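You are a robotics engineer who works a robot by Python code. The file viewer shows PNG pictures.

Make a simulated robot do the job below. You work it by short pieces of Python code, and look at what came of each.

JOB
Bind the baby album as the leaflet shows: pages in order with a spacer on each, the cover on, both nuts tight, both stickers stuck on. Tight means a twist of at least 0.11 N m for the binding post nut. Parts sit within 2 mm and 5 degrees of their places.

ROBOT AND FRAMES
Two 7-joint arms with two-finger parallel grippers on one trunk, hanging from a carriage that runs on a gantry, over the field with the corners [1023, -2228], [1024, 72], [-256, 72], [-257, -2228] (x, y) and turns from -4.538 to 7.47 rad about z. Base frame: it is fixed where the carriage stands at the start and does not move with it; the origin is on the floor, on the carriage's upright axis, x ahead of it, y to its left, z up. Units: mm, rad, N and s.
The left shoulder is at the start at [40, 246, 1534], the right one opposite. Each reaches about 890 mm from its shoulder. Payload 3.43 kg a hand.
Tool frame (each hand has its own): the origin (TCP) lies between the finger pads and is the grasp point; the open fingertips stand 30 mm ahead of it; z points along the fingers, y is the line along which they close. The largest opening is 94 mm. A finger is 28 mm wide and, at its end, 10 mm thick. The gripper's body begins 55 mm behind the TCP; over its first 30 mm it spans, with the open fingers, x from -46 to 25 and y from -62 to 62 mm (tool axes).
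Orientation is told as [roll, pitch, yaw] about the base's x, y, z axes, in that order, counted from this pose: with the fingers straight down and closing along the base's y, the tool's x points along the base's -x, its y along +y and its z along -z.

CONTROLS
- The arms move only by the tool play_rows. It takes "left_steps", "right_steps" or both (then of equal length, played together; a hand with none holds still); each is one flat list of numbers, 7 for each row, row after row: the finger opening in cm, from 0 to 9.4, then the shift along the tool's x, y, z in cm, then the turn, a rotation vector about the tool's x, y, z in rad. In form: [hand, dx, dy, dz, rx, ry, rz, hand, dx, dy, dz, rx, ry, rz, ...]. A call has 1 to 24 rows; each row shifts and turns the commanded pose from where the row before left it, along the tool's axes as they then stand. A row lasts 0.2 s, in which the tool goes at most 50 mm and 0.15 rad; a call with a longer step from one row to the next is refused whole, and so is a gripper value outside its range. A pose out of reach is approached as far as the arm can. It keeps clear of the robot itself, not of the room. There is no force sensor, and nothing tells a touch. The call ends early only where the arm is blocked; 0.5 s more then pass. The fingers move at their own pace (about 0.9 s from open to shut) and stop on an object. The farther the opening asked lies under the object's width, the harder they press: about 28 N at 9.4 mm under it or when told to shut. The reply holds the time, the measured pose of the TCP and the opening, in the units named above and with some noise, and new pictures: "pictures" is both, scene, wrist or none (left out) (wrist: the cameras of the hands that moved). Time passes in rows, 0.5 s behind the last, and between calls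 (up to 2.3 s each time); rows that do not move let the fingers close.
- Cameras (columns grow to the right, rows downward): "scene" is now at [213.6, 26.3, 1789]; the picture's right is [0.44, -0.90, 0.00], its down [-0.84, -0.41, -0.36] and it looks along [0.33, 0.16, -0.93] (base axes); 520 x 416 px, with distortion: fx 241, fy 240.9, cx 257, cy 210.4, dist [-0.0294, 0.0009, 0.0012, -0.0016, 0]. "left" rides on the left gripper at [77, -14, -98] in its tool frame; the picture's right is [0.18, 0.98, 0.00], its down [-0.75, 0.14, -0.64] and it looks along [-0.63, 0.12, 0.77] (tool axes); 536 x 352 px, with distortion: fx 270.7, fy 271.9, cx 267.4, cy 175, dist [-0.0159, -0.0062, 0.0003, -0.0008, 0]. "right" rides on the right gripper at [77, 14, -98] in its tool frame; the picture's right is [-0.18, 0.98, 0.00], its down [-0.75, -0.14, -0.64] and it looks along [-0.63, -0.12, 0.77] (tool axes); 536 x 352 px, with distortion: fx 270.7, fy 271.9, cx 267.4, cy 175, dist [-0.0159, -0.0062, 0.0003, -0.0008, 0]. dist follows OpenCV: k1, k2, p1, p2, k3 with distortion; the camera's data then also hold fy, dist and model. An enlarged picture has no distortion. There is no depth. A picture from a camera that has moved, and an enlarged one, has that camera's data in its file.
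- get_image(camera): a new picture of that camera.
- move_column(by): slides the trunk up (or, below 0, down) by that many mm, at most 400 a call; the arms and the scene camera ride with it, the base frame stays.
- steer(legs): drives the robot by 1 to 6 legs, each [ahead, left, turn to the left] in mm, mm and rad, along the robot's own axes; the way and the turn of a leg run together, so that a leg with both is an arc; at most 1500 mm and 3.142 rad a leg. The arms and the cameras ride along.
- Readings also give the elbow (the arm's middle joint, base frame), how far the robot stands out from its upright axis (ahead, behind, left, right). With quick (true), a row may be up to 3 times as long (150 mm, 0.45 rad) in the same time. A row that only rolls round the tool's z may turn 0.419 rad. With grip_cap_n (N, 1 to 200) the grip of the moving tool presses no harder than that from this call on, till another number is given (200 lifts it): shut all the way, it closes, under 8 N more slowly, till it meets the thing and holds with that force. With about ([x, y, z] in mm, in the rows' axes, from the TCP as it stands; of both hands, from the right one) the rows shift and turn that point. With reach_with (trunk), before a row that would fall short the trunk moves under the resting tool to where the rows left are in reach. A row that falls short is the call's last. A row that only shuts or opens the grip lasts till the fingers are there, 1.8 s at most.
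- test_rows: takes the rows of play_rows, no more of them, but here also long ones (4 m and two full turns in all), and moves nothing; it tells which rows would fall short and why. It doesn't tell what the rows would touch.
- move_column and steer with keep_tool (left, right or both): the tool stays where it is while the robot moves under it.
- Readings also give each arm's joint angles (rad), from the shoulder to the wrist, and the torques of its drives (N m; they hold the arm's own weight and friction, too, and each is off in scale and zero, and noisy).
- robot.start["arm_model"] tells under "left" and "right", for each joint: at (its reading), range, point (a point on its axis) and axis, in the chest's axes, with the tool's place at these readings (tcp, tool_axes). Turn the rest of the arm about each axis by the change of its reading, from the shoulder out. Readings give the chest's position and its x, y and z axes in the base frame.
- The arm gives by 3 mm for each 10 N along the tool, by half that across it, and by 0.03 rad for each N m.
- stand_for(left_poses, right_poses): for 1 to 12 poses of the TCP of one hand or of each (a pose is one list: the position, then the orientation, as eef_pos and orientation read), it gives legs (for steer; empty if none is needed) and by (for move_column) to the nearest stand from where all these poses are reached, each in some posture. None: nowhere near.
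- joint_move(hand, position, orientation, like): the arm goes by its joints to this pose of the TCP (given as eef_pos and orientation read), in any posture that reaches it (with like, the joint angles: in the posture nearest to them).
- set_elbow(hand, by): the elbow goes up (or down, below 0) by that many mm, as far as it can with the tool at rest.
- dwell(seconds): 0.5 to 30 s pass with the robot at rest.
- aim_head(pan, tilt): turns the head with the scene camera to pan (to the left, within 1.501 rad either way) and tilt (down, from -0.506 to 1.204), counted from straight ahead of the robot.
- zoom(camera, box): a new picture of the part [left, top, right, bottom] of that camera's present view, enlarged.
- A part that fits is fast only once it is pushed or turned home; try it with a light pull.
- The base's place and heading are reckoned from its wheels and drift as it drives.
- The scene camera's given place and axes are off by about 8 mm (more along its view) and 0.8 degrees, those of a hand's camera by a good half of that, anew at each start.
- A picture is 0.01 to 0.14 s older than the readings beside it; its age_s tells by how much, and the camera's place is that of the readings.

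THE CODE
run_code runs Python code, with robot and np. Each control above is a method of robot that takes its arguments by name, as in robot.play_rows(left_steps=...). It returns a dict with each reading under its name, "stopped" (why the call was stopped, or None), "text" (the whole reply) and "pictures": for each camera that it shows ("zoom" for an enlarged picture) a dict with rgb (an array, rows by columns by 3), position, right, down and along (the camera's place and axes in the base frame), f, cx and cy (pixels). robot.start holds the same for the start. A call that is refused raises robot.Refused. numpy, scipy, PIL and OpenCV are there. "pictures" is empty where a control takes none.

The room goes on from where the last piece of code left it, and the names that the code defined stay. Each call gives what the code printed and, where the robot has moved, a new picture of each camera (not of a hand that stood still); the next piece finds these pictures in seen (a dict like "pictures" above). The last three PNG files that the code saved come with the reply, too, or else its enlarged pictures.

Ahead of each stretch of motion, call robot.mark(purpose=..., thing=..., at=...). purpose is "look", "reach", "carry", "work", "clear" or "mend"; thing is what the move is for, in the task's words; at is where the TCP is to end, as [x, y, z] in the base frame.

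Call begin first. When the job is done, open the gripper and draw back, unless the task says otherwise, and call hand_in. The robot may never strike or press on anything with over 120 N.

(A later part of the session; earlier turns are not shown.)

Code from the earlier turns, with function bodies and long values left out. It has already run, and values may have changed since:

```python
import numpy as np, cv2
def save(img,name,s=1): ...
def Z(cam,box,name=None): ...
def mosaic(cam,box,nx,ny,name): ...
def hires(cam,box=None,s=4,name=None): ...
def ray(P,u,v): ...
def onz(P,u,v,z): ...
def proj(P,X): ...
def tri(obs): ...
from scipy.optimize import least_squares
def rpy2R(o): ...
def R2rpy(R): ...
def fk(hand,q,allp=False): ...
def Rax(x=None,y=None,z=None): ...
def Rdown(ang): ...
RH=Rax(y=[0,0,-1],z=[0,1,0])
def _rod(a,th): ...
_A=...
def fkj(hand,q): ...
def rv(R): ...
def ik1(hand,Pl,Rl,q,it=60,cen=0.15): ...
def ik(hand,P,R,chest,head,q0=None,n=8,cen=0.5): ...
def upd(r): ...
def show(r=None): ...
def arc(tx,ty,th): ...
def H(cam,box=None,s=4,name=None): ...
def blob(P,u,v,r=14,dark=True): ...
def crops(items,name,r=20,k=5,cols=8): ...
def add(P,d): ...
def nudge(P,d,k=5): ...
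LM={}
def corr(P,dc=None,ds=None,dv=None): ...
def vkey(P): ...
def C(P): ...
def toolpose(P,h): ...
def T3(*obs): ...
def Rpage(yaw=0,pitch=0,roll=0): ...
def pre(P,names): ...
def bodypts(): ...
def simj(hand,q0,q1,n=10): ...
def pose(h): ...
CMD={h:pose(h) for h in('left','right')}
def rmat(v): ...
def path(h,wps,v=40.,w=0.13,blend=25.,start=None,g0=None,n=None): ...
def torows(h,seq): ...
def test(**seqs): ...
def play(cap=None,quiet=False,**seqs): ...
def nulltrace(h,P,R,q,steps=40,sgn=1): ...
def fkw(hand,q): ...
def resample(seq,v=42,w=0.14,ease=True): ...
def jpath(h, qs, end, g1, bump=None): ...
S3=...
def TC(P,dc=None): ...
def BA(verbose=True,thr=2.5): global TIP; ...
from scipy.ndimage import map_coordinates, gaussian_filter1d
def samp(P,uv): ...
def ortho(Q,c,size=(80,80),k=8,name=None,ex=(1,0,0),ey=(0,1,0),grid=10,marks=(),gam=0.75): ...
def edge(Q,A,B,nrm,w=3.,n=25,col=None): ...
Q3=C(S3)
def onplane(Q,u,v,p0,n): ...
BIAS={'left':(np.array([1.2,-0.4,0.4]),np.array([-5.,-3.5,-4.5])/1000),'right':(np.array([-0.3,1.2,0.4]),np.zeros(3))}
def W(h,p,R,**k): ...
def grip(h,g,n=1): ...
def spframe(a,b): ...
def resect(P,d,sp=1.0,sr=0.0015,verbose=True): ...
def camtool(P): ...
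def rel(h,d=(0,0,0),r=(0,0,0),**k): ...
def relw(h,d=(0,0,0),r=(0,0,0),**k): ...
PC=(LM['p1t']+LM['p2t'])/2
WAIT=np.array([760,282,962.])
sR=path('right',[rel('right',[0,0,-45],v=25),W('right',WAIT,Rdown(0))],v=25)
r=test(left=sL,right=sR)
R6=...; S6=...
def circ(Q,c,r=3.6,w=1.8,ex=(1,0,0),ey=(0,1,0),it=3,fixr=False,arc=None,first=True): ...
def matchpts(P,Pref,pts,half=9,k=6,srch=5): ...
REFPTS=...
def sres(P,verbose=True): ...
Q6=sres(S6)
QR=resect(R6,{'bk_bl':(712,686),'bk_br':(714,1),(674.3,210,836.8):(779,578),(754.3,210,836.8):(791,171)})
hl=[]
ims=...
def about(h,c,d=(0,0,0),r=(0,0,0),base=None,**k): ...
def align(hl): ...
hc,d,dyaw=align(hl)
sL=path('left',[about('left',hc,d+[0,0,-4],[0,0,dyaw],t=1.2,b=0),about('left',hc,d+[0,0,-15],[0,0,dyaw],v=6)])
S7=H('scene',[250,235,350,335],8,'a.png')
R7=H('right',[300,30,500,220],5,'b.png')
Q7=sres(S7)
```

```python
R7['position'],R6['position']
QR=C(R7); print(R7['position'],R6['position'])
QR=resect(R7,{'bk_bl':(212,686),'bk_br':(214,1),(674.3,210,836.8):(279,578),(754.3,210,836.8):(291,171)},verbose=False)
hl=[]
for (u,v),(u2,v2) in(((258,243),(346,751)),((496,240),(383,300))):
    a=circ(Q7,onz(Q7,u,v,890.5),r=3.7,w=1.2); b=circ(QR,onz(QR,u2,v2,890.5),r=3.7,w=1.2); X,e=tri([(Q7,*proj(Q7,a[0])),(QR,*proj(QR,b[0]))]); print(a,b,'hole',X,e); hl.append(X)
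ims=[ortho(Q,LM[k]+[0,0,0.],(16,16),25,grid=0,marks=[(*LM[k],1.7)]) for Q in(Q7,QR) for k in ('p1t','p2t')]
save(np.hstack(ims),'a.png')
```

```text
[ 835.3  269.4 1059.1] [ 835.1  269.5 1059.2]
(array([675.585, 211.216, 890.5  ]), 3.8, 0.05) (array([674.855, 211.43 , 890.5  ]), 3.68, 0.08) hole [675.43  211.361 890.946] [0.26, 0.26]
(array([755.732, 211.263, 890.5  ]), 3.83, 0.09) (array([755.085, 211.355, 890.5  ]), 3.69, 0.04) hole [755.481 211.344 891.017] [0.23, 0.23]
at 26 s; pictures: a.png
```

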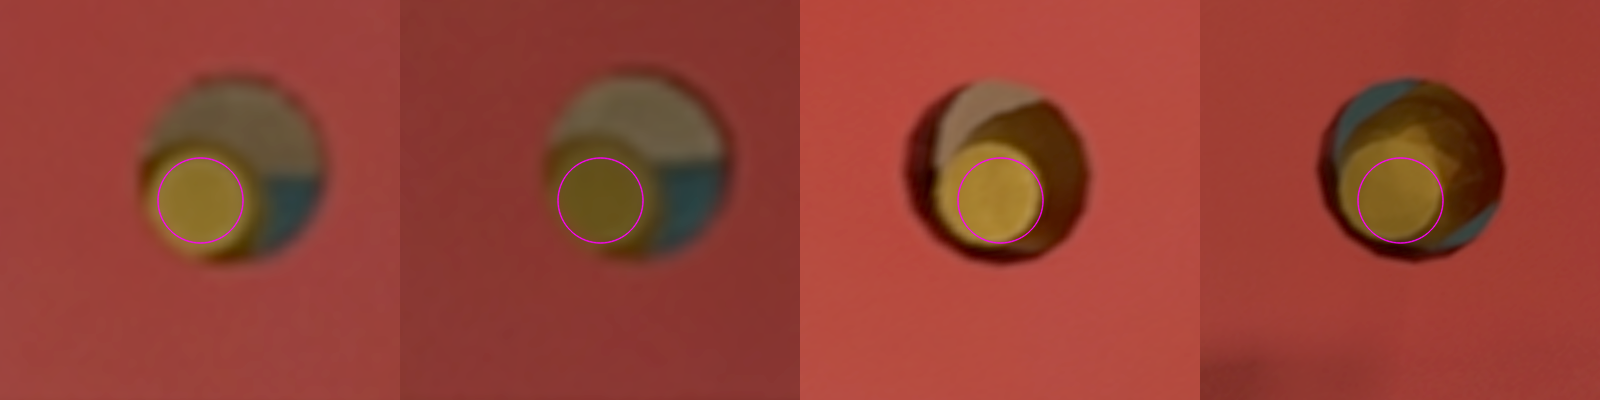

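```python
hc,d,dyaw=align(hl); print(hc,d,dyaw)
sL=path('left',[relw('left',d,t=1)])
sL=sL+sL[-1:]
full=sL+path('left',[about('left',[PC[0],PC[1],884.5],[0,0,-42],[-0.08,0,0],base=sL[-1][:2],v=10)],start=sL[-1][:2])
test(left=full); print(full[-1][0])
play(left=sL)
S7=H('scene',[250,235,350,335],8,'a.png'); R7=H('right',[300,30,500,220],5,'b.png')
```

```text
[715.456 211.352 890.982] [-1.155 -1.358  0.   ] -0.0017398577310914181
7 rows: left hand would fall short: row 5, 6 (row 5: the arm would meet the robot's body; short by 8.0 mm and 0.017 rad; the last pose is in reach with the trunk moved by -50.0 mm; with reach_with the robot looks for a place from which the rows are in reach)
[712.978  87.58  850.709]
NOTE ["left joints allow a turn about the tool's z of: [4.538, -0.175]"]
left at [714.8  87.5 882.7] gap 0.4 err [ 1.8  0.2 -0.2] [ 6.7 -2.8 -0.8] q [-0.34 -0.13 -1.37  1.38  1.4   0.38  1.64] elbow [440.1, -211.8, 977.1] chest [613.6, -148.0, 1290.8]
at 27 s; pictures: scene, a.png, b.png
```

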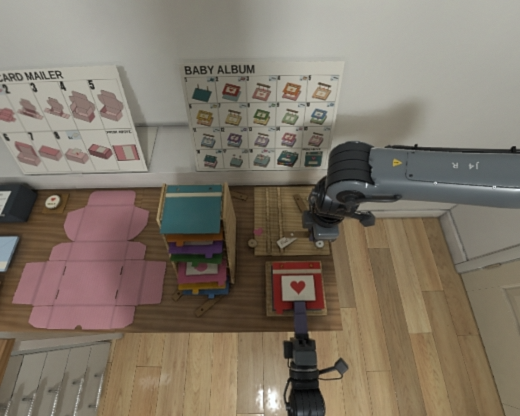

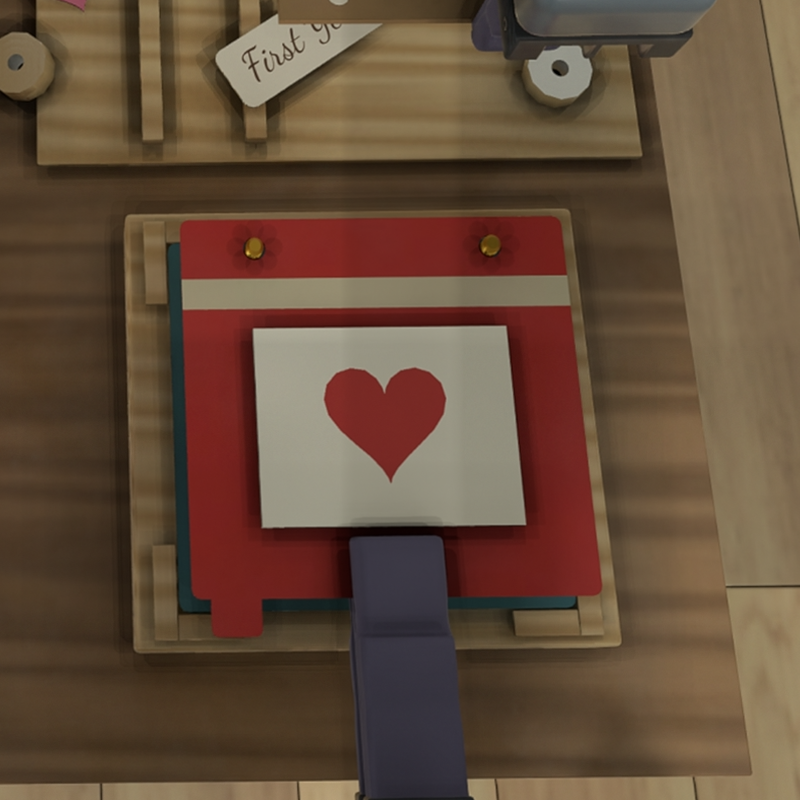

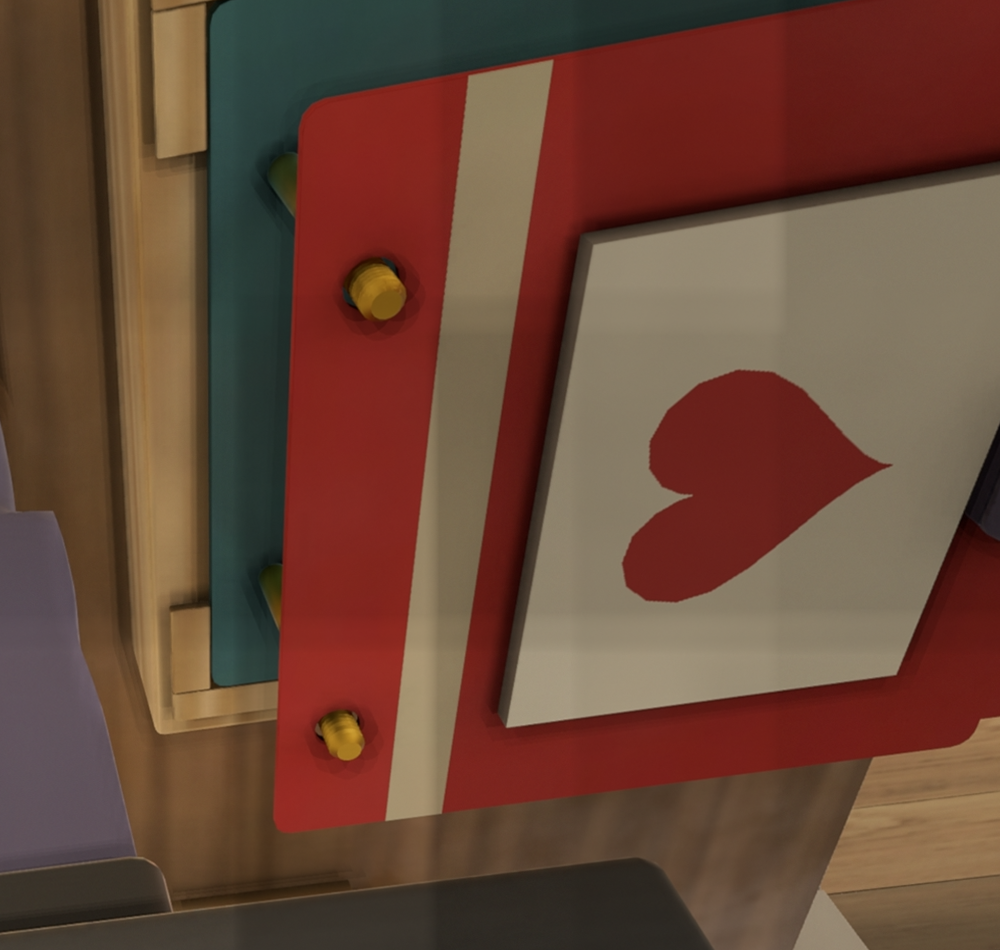

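```python
_A['left'][5][1,0]=-0.12
cR,RR_=spframe(LM['spR_n'],LM['spR_f'])
tests=[('blue','left',[458,131,830],Rpage(0,0.23)),('blue out','left',[458,15,870],RH),('yel','left',[455,142,857],RH),('cover','left',[460,241,1038],RH),('cover out','left',[560,150,1040],RH),('orange','left',[463,233,1006],RH),('orange out','left',[463,130,1008],RH),('jig','left',[714,87,851],Rpage(0,0.08)),('jig back','left',[714,45,853],Rpage(0,0.08)),('jig up','left',[714,87,899],RH),
        ('sp jig','right',[714,210,868],Rdown(0)),('wait','right',WAIT,Rdown(0)),('spR','right',cR+[0,0,26],RR_),('spR up','right',cR+[0,0,90],RR_),('nutB','right',[591,298,835],Rdown(0)),('heart','right',[607,340,835],Rdown(0))]
print([t[0] for t in tests])
qs={'left':np.array([-0.6,0.2,-0.9,1.8,0.9,0.4,1.6]),'right':np.array([1.6,0.3,-2.05,1.6,-1.15,0,1.3])}
for cx_ in (612,670,730):
  for cy_ in (-147,-200,-250):
    for cz in (1258,1290,1330):
        r=[]
        for nm,h,P,R in tests:
            o=ik(h,P,R,[cx_,cy_,cz],np.pi/2,q0=qs[h]); r.append(o[0][0] if o else -1)
        print(cx_,cy_,cz,np.round(r,2),round(min(r),2))
```

```text
['blue', 'blue out', 'yel', 'cover', 'cover out', 'orange', 'orange out', 'jig', 'jig back', 'jig up', 'sp jig', 'wait', 'spR', 'spR up', 'nutB', 'heart']
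612 -147 1258 [ 0.44  0.31  0.5   0.04  0.09  0.12  0.   -1.   -1.   -1.    0.39  0.37  0.33  0.31  0.38  0.38] -1
612 -147 1290 [ 0.51  0.32  0.52  0.13  0.17  0.21  0.1  -1.   -1.   -1.    0.39  0.37  0.33  0.32  0.37  0.37] -1
612 -147 1330 [ 0.53  0.34  0.47  0.24  0.29  0.33  0.23 -1.   -1.   -1.    0.4   0.38  0.35  0.33  0.37  0.37] -1
612 -200 1258 [ 0.48  0.4   0.54  0.15  0.15  0.22  0.04 -1.   -1.   -1.    0.39  0.36  0.31  0.28  0.37  0.34] -1
612 -200 1290 [ 0.55  0.41  0.52  0.23  0.23  0.3   0.14 -1.   -1.   -1.    0.4   0.37  0.26  0.29  0.35  0.32] -1
612 -200 1330 [ 0.52  0.44  0.47  0.34  0.34  0.42  0.27 -1.   -1.   -1.    0.4   0.38  0.02  0.32  0.33  0.28] -1
612 -250 1258 [ 0.54  0.45  0.54  0.27  0.23  0.33  0.11 -1.   -1.   -1.    0.39  0.36 -1.   -1.    0.27  0.18] -1
612 -250 1290 [ 0.55  0.49  0.51  0.35  0.3   0.41  0.21 -1.   -1.   -1.    0.4   0.36 -1.   -1.    0.24  0.12] -1
612 -250 1330 [ 0.51  0.49  0.46  0.45  0.32  0.52  0.33 -1.   -1.   -1.    0.41  0.38 -1.   -1.    0.18 -1.  ] -1
670 -147 1258 [ 0.41  0.26  0.47  0.   -1.    0.07 -1.    0.12  0.13  0.14  0.4   0.4   0.32  0.31  0.25  0.26] -1
670 -147 1290 [0.51 0.27 0.52 0.09 0.07 0.17 0.05 0.1  0.1  0.12 0.4  0.4  0.32 0.31 0.25 0.24] 0.05
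670 -147 1330 [0.55 0.3  0.55 0.2  0.19 0.29 0.19 0.05 0.05 0.09 0.39 0.4  0.33 0.32 0.23 0.22] 0.05
670 -200 1258 [ 0.44  0.35  0.51  0.11  0.04  0.17 -1.    0.11  0.12  0.13  0.4   0.39  0.19  0.28  0.19  0.15] -1
670 -200 1290 [0.56 0.37 0.59 0.19 0.12 0.26 0.1  0.09 0.1  0.11 0.4  0.39 0.04 0.26 0.17 0.1 ] 0.04
670 -200 1330 [ 0.61  0.39  0.57  0.3   0.24  0.38  0.23  0.05  0.05  0.08  0.4   0.39 -1.    0.16  0.13  0.01] -1
670 -250 1258 [ 0.5   0.42  0.56  0.23  0.12  0.29  0.07  0.1   0.11  0.11  0.4   0.37 -1.   -1.    0.05 -1.  ] -1
670 -250 1290 [ 0.61  0.46  0.61  0.31  0.2   0.37  0.16  0.09  0.09  0.1   0.4   0.38 -1.   -1.   -1.   -1.  ] -1
670 -250 1330 [ 0.63  0.49  0.56  0.41  0.31  0.48  0.29  0.05  0.06  0.08  0.4   0.38 -1.   -1.   -1.   -1.  ] -1
730 -147 1258 [ 0.41  0.19  0.44 -1.   -1.    0.07 -1.    0.27  0.28  0.3   0.4   0.42  0.3   0.29  0.07  0.06] -1
730 -147 1290 [ 0.49  0.22  0.46  0.08 -1.    0.16  0.05  0.24  0.25  0.27  0.39  0.41  0.27  0.3   0.05  0.02] -1
730 -147 1330 [ 0.52  0.25  0.5   0.2   0.12  0.29  0.19  0.2   0.2   0.24  0.38  0.4   0.19  0.3   0.02 -1.  ] -1
730 -200 1258 [ 0.44  0.29  0.5   0.1  -1.    0.17 -1.    0.26  0.27  0.28  0.4   0.4  -1.    0.09 -1.   -1.  ] -1
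730 -200 1290 [ 0.55  0.31  0.58  0.18  0.05  0.25  0.09  0.24  0.25  0.26  0.39  0.4  -1.    0.01 -1.   -1.  ] -1
730 -200 1330 [ 0.63  0.34  0.61  0.29  0.17  0.37  0.22  0.2   0.2   0.23  0.38  0.39 -1.   -1.   -1.   -1.  ] -1
730 -250 1258 [ 0.49  0.38  0.56  0.22  0.04  0.28  0.06  0.25  0.26  0.26  0.39  0.38 -1.   -1.   -1.   -1.  ] -1
730 -250 1290 [ 0.6   0.4   0.67  0.3   0.13  0.36  0.16  0.23  0.24  0.25  0.38  0.38 -1.   -1.   -1.   -1.  ] -1
730 -250 1330 [ 0.71  0.44  0.64  0.4   0.24  0.47  0.28  0.2   0.2   0.22  0.37  0.37 -1.   -1.   -1.   -1.  ] -1
at 27 s; pictures: none, as the robot has not moved
```

```python
def lay(zt,pitch,zh,back=38,g=6.):
    """lower the held page along the posts until the TCP is at height zt with this pitch (holes now at height zh); then open and draw back"""
    ztc=CMD['left'][0][2]+BIAS['left'][0][2]
    zh1=zt-123*np.sin(pitch)
    s1=[]; n=max(int(np.ceil((zh-zh1)/11)),2)+1; w=np.ones(n); w[0]=w[-1]=.5
    for t in np.cumsum(w)/w.sum():
        a=about('left',[PC[0],PC[1],zh],[0,0,(zh1-zh)*t],[-pitch*t,0,0]); s1.append((a['p'],a['R'],0.))
    p,R,_=s1[-1]
    s2=[(p,R,0.),(p+[0,0,1.0],R,g),(p+[0,0,2.0],R,g),(p+[0,0,2.0],R,g)]
    s2+=path('left',[dict(p=p+[0,0,2.0]-R[:,2]*back,R=R,g=g+2)],start=s2[-1][:2],g0=g,v=14)
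    return s1,s2
s1,s2=lay(857,0.135,884.0)
print(s1[-1][0]); r=test(left=s1+s2)
if 'short' not in r['text']:
    robot.mark(purpose='carry',thing='red page',at=list(s1[-1][0]))
    play(left=s1)
    R8=H('right',[300,30,500,220],4,'b.png'); L8=H('left',[130,0,430,240],3,'c.png')
```

```text
[712.978  88.284 855.867]
13 rows: every row is in reach
NOTE ["left joints allow a turn about the tool's z of: [4.538, -0.175]"]
left at [713.3  88.4 855.6] gap 0.4 err [ 0.3  0.1 -0.3] [-1.3 -1.4 -1.2] q [-0.34 -0.13 -1.36  1.38  1.38  0.24  1.62] elbow [444.7, -210.6, 975.4] chest [613.7, -147.8, 1291.2]
at 28 s; pictures: scene, left, b.png, c.png
```

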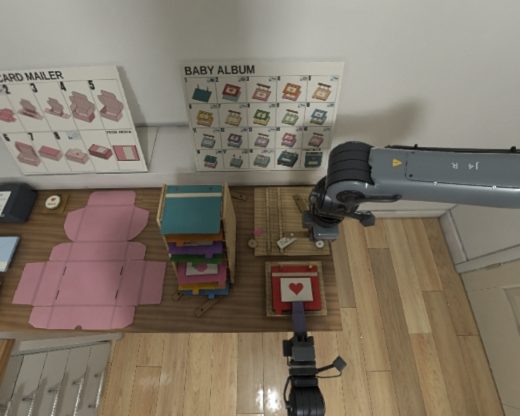

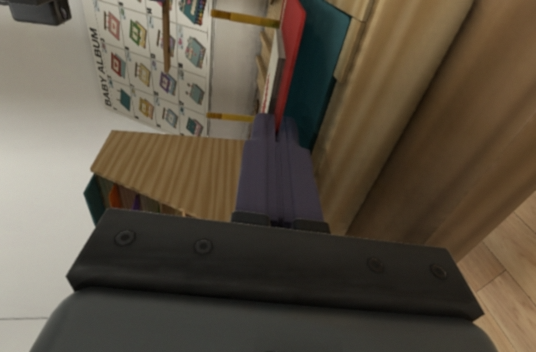

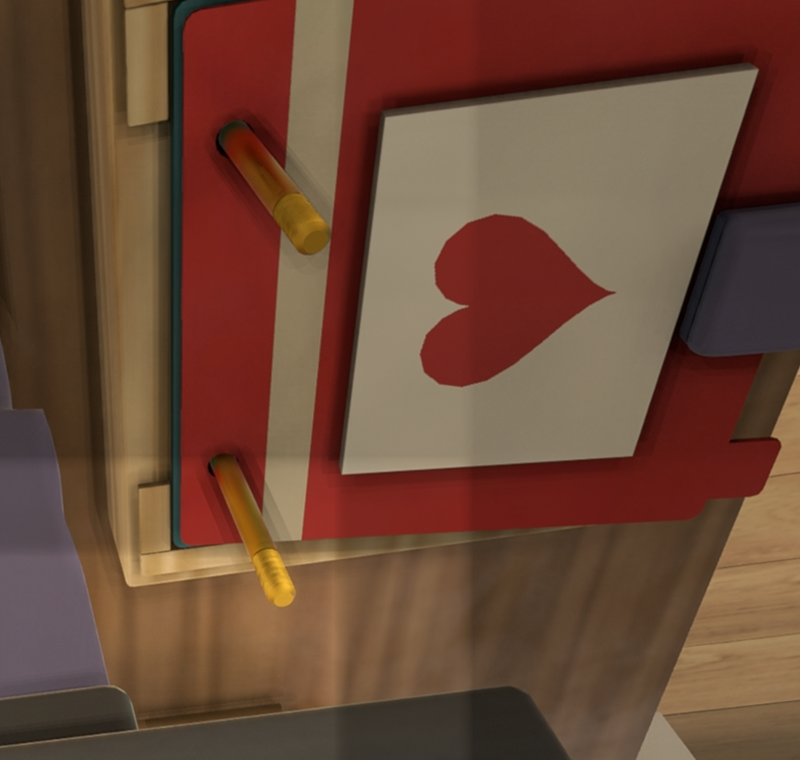

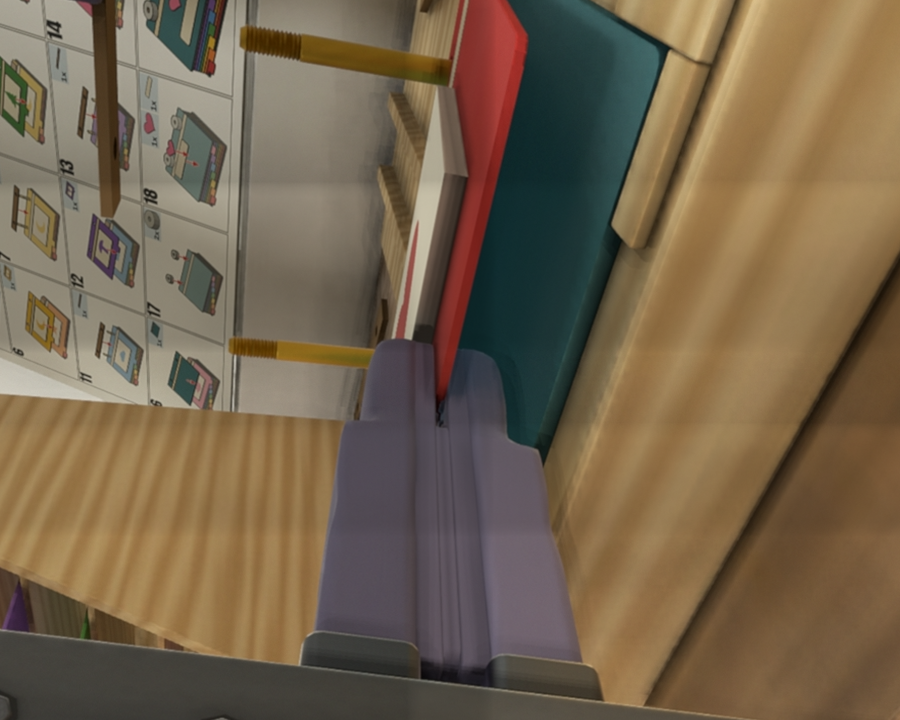

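```python
robot.mark(purpose='clear',thing='red page',at=list(s2[-1][0]))
play(left=s2)
S8=H('scene',[250,215,350,335],8,'a.png'); R8=H('right',[200,30,500,240],5,'b.png'); L8=H('left',[130,0,430,240],4,'c.png')
T=TC(R8)
for z in(25.5,26.3,27):
    c0=onplane(T,290,338,[0,0,z],[0,0,1.]); print(z,circ(T,c0,r=3.7,w=1.5),edge(T,[20,-9,z],[40,-9,z],[0,1,0],w=1.5),edge(T,[20,9,z],[40,9,z],[0,1,0],w=1.5))
```

```text
NOTE ["left joints allow a turn about the tool's z of: [4.538, -0.175]"]
left at [713.7  51.6 864.2] gap 6.9 err [0.6 1.  1.2] [-1.3 -1.4 -1.2] q [-0.42 -0.12 -1.38  1.41  1.4   0.32  1.61] elbow [439.0, -238.5, 983.5] chest [613.7, -147.8, 1290.7]
25.5 (array([22.992,  0.256, 25.5  ]), 3.71, 0.04) (array([20.   , -8.667, 25.5  ]), array([40.   , -8.564, 25.5  ]), 0.02) (array([20.  ,  9.28, 25.5 ]), array([40.   ,  9.348, 25.5  ]), 0.04)
26.3 (array([22.64 ,  0.161, 26.3  ]), 3.73, 0.04) (array([20.   , -8.827, 26.3  ]), array([40.   , -8.708, 26.3  ]), 0.02) (array([20.   ,  9.242, 26.3  ]), array([40.  ,  9.31, 26.3 ]), 0.04)
27 (array([22.331,  0.069, 27.   ]), 3.75, 0.04) (array([20.   , -8.958, 27.   ]), array([40.   , -8.844, 27.   ]), 0.02) (array([20.   ,  9.195, 27.   ]), array([40.   ,  9.275, 27.   ]), 0.04)
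at 30 s; pictures: scene, left, a.png, b.png, c.png
```

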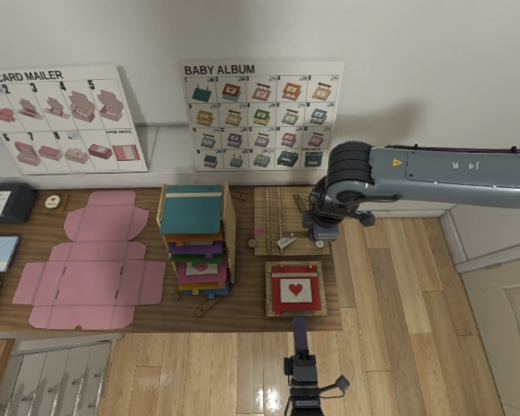

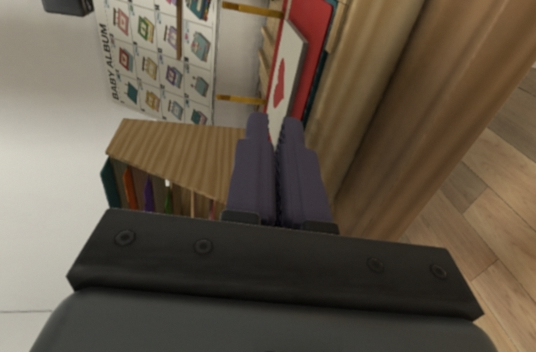

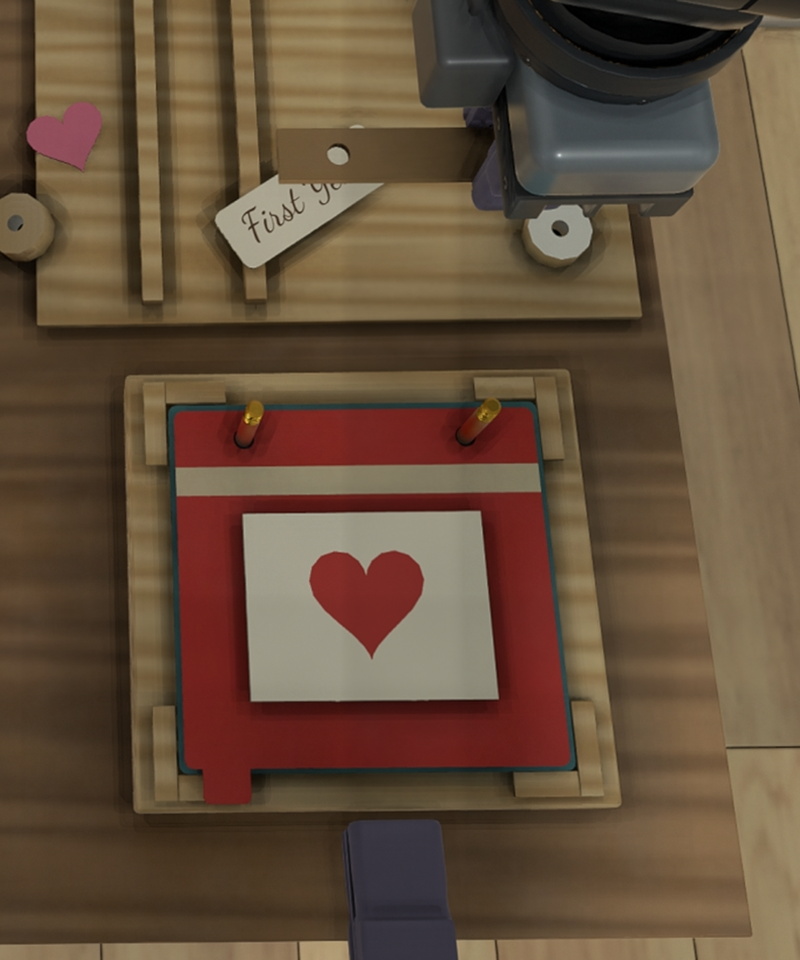

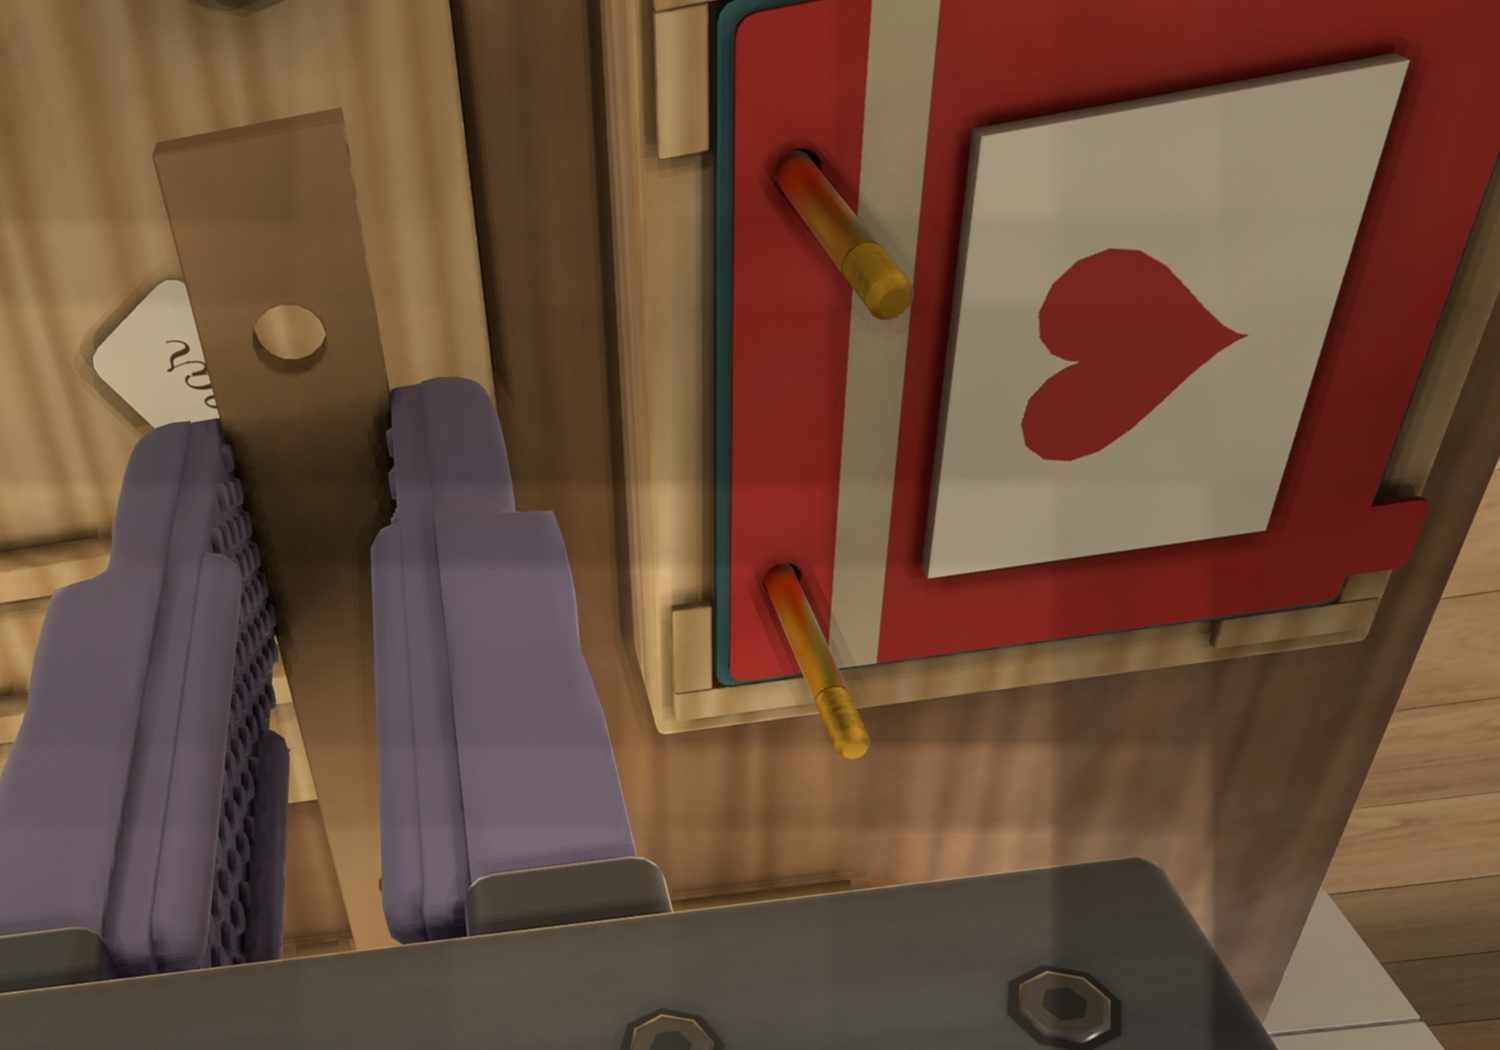

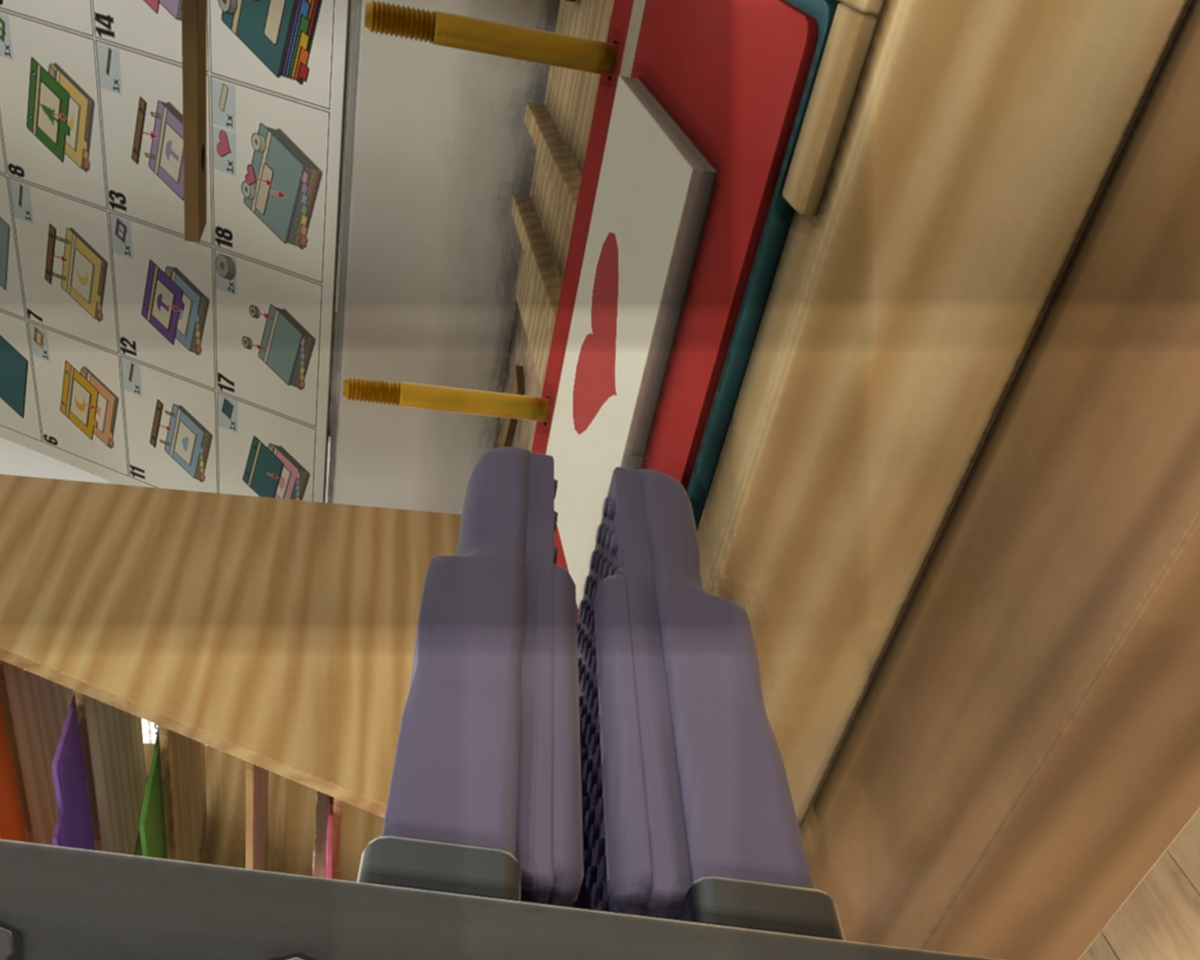

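```python
Q8=sres(S8)
add(R8,{'p1t':(853,749),'p2t':(889,304),'bk_bl':(713,687),'bk_br':(714,1)})
add(L8,{'p1t':(343,388),'p2t':(365,17)})
QR=resect(R8,{'p1t':(853,749),'p2t':(889,304),'bk_bl':(713,687),'bk_br':(714,1)})
p,R=camtool(R8); print(p-CMD['right'][0],rv(R@CMD['right'][1].T)*1000)
print('far hole by scene',circ(Q8,onz(Q8,338,154,935.5),r=3.7), 'by tool',p+R@[-57.3,-0.15,26.1])
BIAS['right']=(p-CMD['right'][0],rv(R@CMD['right'][1].T))
HN=np.array([22.7,0.2,26.1]); HF=np.array([-57.3,-0.15,26.1])
def sp_pose(hn,hf,z):
    "tool pose that puts the held spacer level, holes over the posts, top face at z"
    u=(hn-hf)/np.linalg.norm(hn-hf); B=Rax(x=u,z=np.array([0,0,1.])-u[2]*u); w=LM['p2t']-LM['p1t']; w[2]=0
    R=Rax(x=w,z=[0,0,-1])@B.T
    return np.array([PC[0],PC[1],z])-R@(hn+hf)/2,R
pt,Rt=sp_pose(HN,HF,900)
sR=path('right',[W('right',pt+[3,12,18],Rt,b=20),W('right',pt,Rt,v=12)],v=28)
robot.mark(purpose='carry',thing='first spacer',at=list(pt))
play(right=sR)
S9=H('scene',[250,215,350,335],8,'a.png'); R9=H('right',[180,0,500,240],5,'b.png'); L9=H('left',[130,0,330,140],6,'c.png')
```

```text
8 refs resect [-0.12  0.08  0.7 ] [0.4 0.2 0.2] res [0.2 0.2 0.6 0.8 0.3 0.6 0.5 0.3]
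resect [ 1.1   0.69 -1.13] [0.5 0.7 0.8] res [1.7 1.8 3.  1. ]
[-0.75   2.774 -2.471] [ 0.034 -4.728  2.836]
far hole by scene (array([702.053, 283.87 , 935.5  ]), 3.71, 0.04) by tool [702.635 284.088 933.844]
NOTE ["right joints allow a turn about the tool's z of: [1.396, -4.712]"]
right at [731.5 207.8 926.8] gap 16.9 err [-0.9  0.5 -1.8] [2.  2.3 2. ] q [ 1.66  0.49 -2.03  2.12 -1.17 -0.14  1.58] elbow [993.5, 205.7, 1307.6] chest [613.2, -147.0, 1292.3]
at 32 s; pictures: scene, right, a.png, b.png, c.png
```

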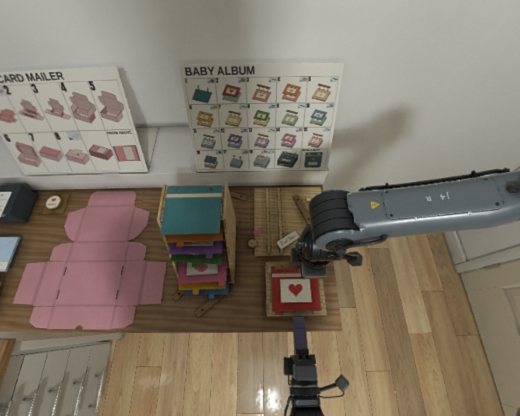

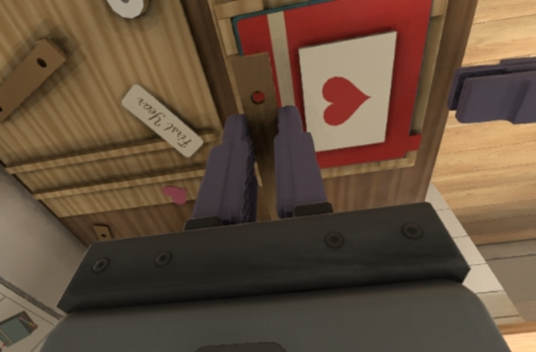

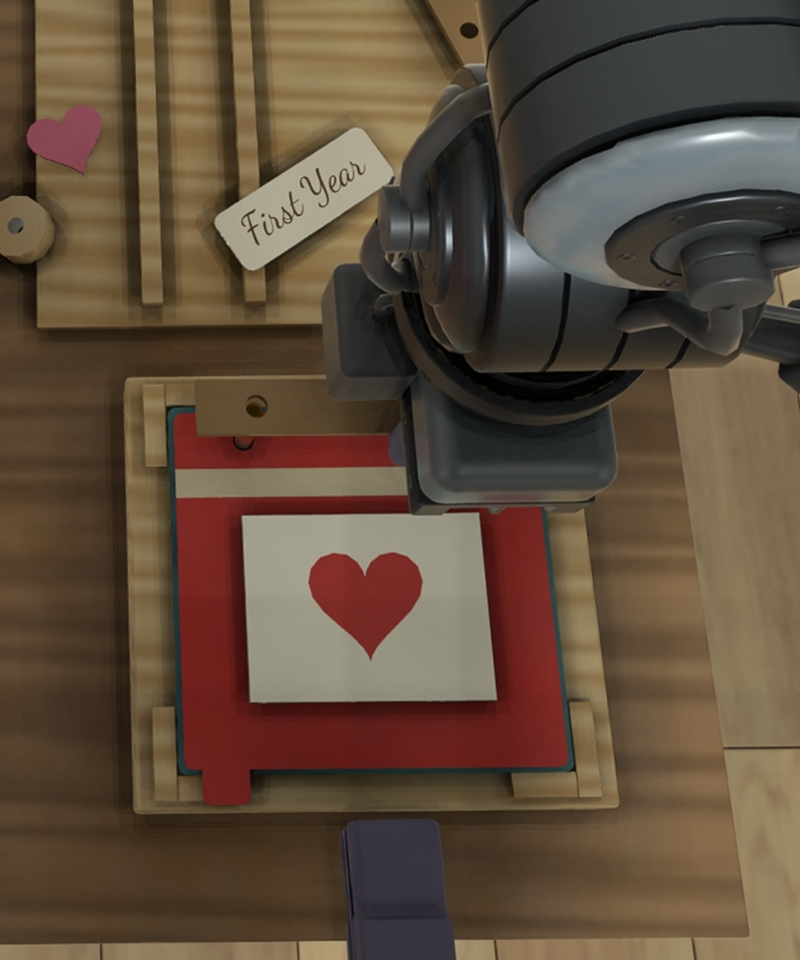

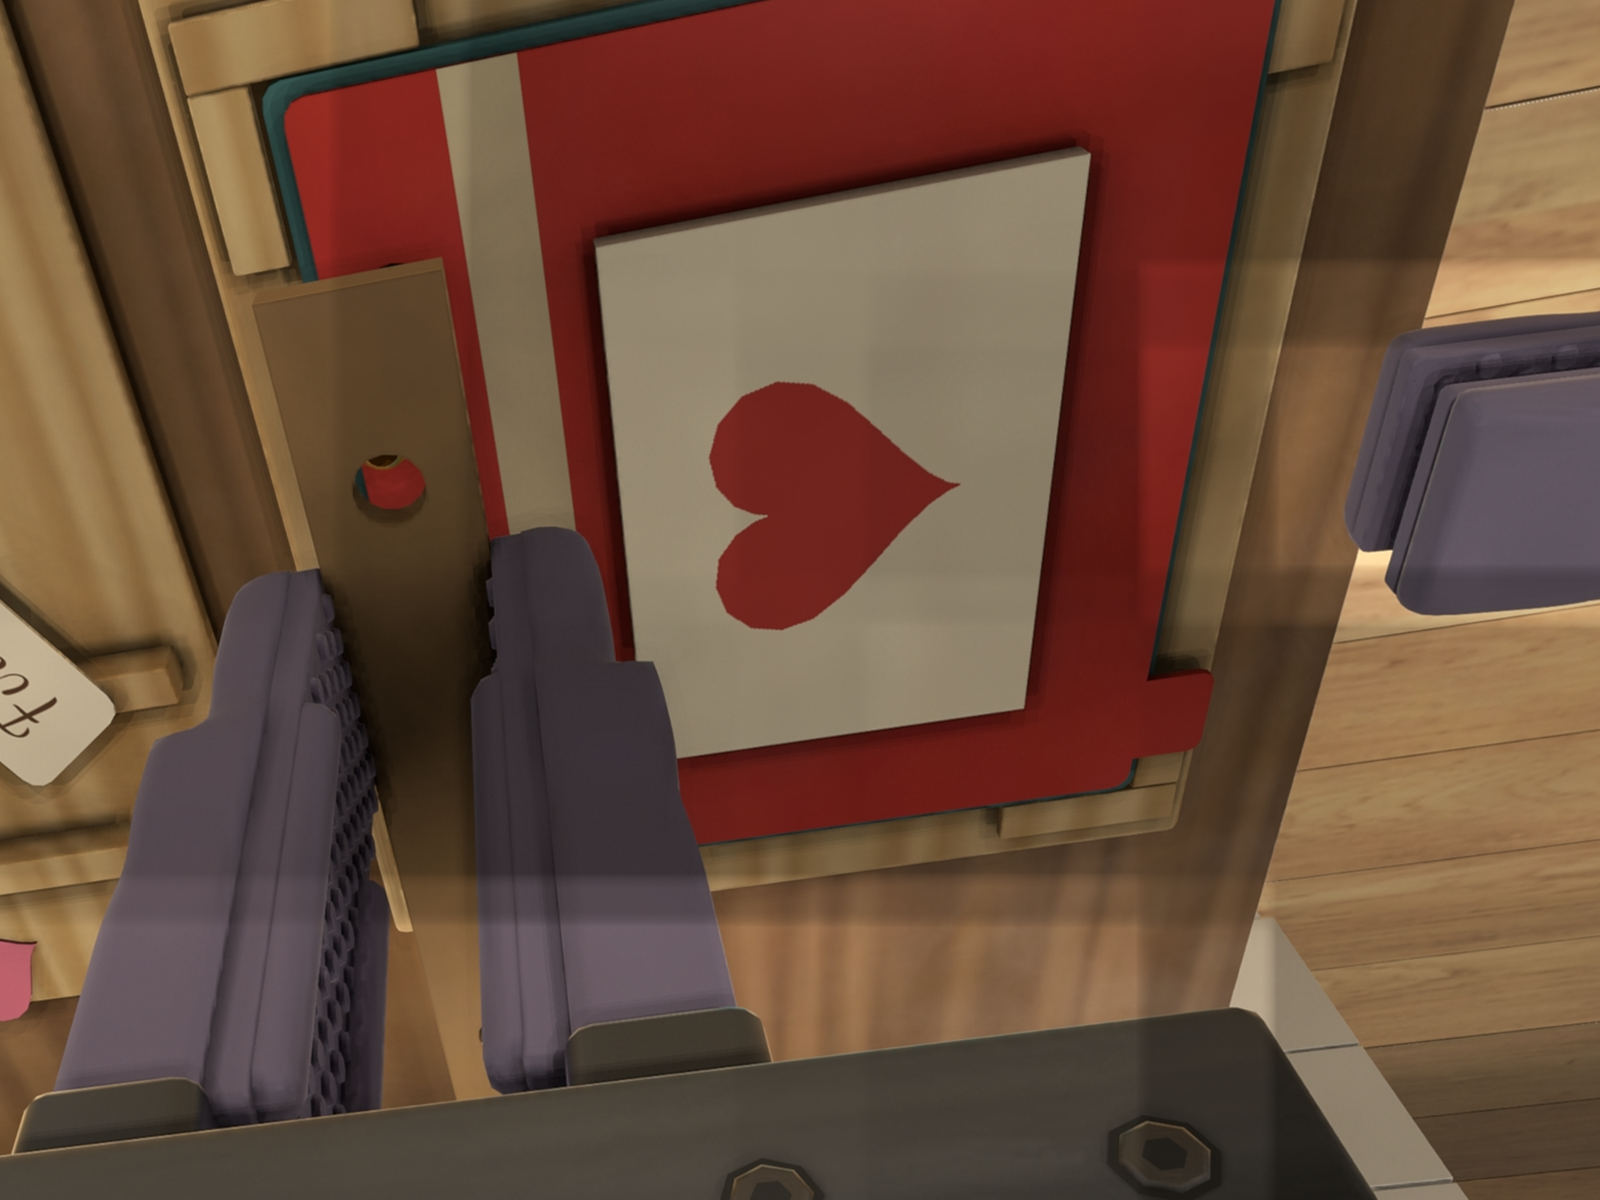

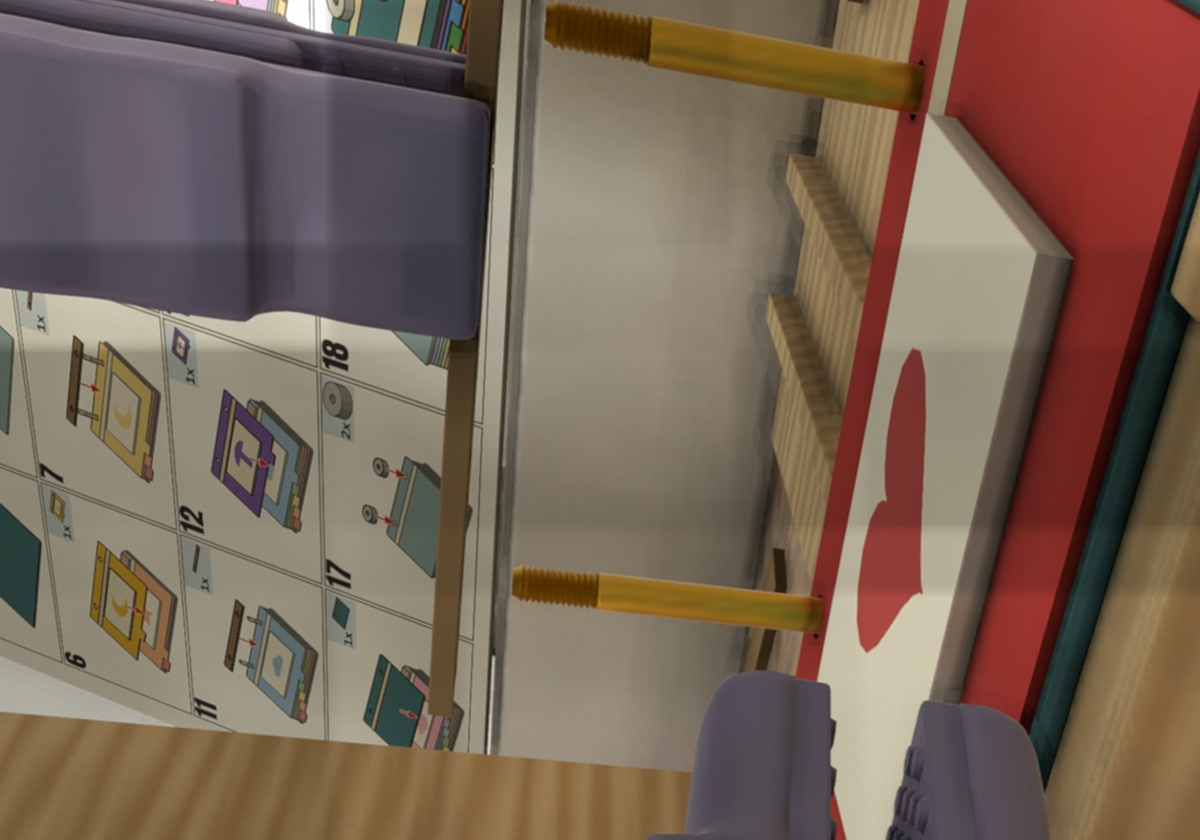

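```python
Q9=sres(S9)
QL=resect(L9,{'p1t':(513,582),'p2t':(546,25),(674.3,210.1,838.3):(822,615),(754.3,209.9,838.3):(921,89)})
for u,v in((468,30),(448,400),(430,700),(500,30),(474,400),(452,700)): print(onplane(QL,u,v,[0,201,0],[0,1.,0]).round(2))
for z in(900,902):
    print(circ(Q9,onz(Q9,256,406,z),r=3.7), edge(Q9,[658,201,z],[712,201,z],[0,1,0],w=2.5),edge(Q9,[658,219,z],[695,219,z],[0,1,0],w=2.5))
T=TC(R9)
for z in(36.3,37.3,38.3): print(circ(T,onplane(T,381,448,[0,0,z],[0,0,1.]),r=2.6,w=0.9,arc=(2.2,4.0),fixr=True))
ortho(T,[22.7,0,37],(14,14),40,'a.png',grid=2)
```

```text
6 refs resect [-0.16  0.13  0.67] [0.5 0.1 0.5] res [0.4 0.7 0.6 0.1 0.7 0.2]
resect [-0.21  1.88 -1.66] [-0.6  0.9  0.1] res [1.7 3.6 2.2 1.5]
[753.09 201.   900.01]
[705.66 201.   901.08]
[656.03 201.   902.48]
[753.74 201.   895.99]
[706.16 201.   897.35]
[656.42 201.   898.93]
(array([673.978, 208.995, 900.   ]), 3.75, 0.05) (array([658.   , 199.202, 900.   ]), array([712.   , 198.872, 900.   ]), 0.02) (array([658.   , 219.215, 900.   ]), array([695.   , 219.256, 900.   ]), 0.03)
(array([673.791, 208.589, 902.   ]), 3.74, 0.05) (array([658.  , 198.73, 902.  ]), array([712.   , 199.391, 902.   ]), 0.12) (array([658.   , 218.774, 902.   ]), array([695.   , 218.818, 902.   ]), 0.04)
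(array([23.206, -0.819, 36.3  ]), 2.6, 0.04)
(array([22.78 , -0.951, 37.3  ]), 2.6, 0.04)
(array([22.352, -1.074, 38.3  ]), 2.6, 0.04)
at 32 s; pictures: a.png
```

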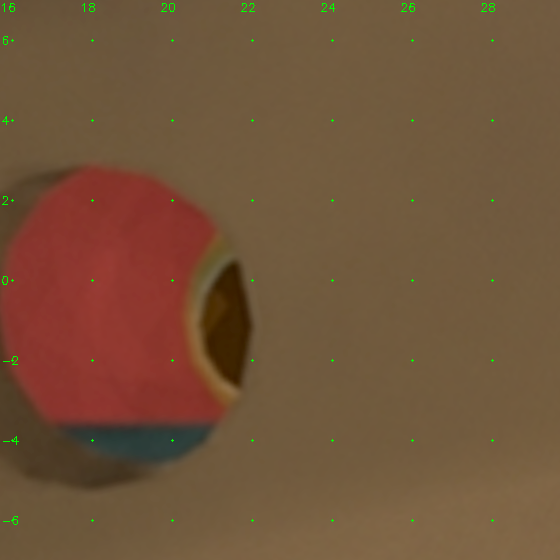

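```python
c=np.array([713.85,208.7,901]); d=np.array([0.45,1.3,0]); r_=np.array([0,-0.024,-0.0056])
sR=path('right',[about('right',c,d+[0,0,-3],r_,t=1.2,b=0),about('right',c,d+[0,0,-14],r_,v=6)])
robot.mark(purpose='carry',thing='first spacer',at=list(sR[-1][0]))
play(right=sR)
R9=H('right',[200,40,330,160],6,'b.png'); L9=H('left',[130,0,330,140],5,'c.png')
```

```text
NOTE ["right joints allow a turn about the tool's z of: [1.396, -4.712]"]
right at [731.8 209.2 913.2] gap 16.9 err [-0.3  0.7 -1.8] [ 2.   4.3 -0.5] q [ 1.64  0.46 -2.04  2.08 -1.17 -0.16  1.58] elbow [986.8, 207.5, 1300.0] chest [613.2, -147.0, 1292.3]
at 33 s; pictures: scene, right, b.png, c.png
```

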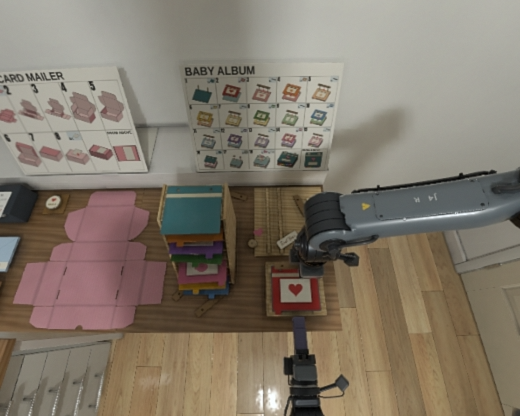

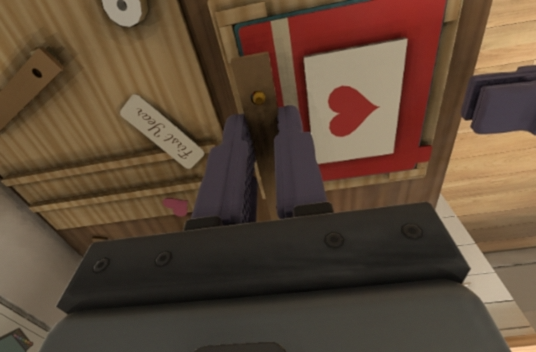

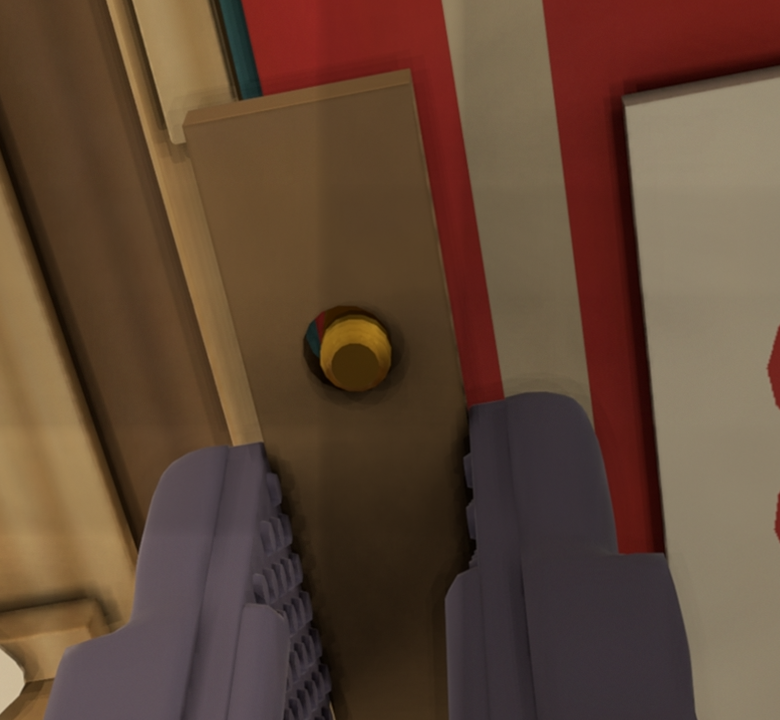

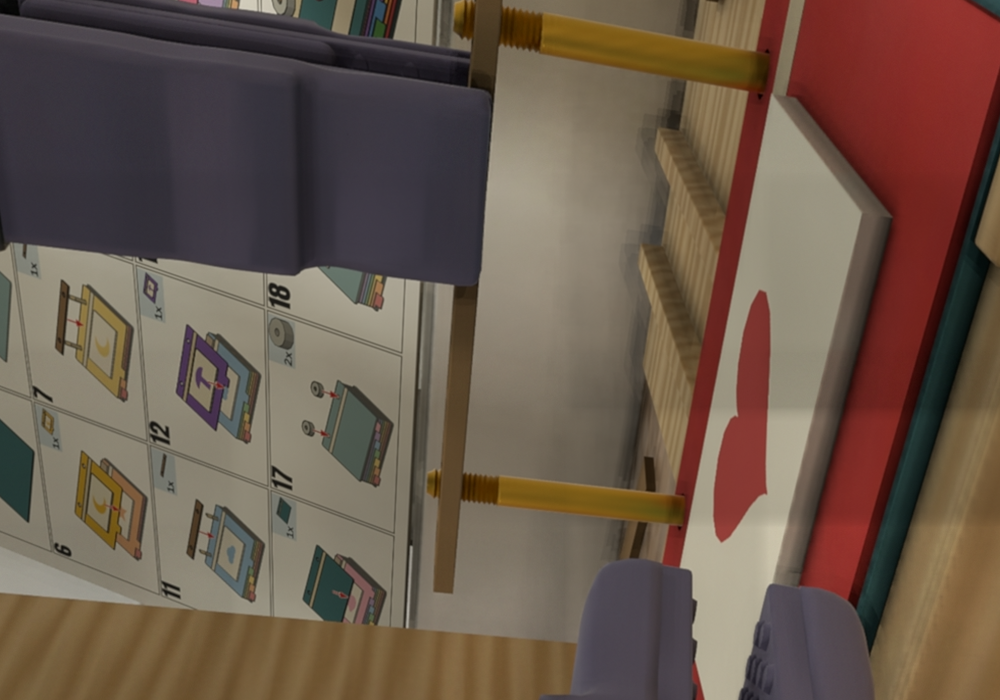

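```python
sR=path('right',[relw('right',[0,0,-43.8],v=13)])
robot.mark(purpose='carry',thing='first spacer',at=list(sR[-1][0]))
play(right=sR)
L9=H('left',[130,0,330,140],5,'a.png')
print(onplane(C(L9),500,300,[0,201,0],[0,1.,0]))
```

```text
NOTE ["right joints allow a turn about the tool's z of: [1.571, -4.712]"]
right at [730.1 210.2 870.8] gap 16.9 err [-2.   1.7 -0.4] [2.  4.3 1.5] q [ 1.54  0.44 -2.08  2.   -1.11 -0.23  1.52] elbow [979.4, 213.3, 1271.6] chest [613.2, -147.1, 1292.3]
[714.297 201.    879.555]
at 35 s; pictures: scene, right, a.png
```

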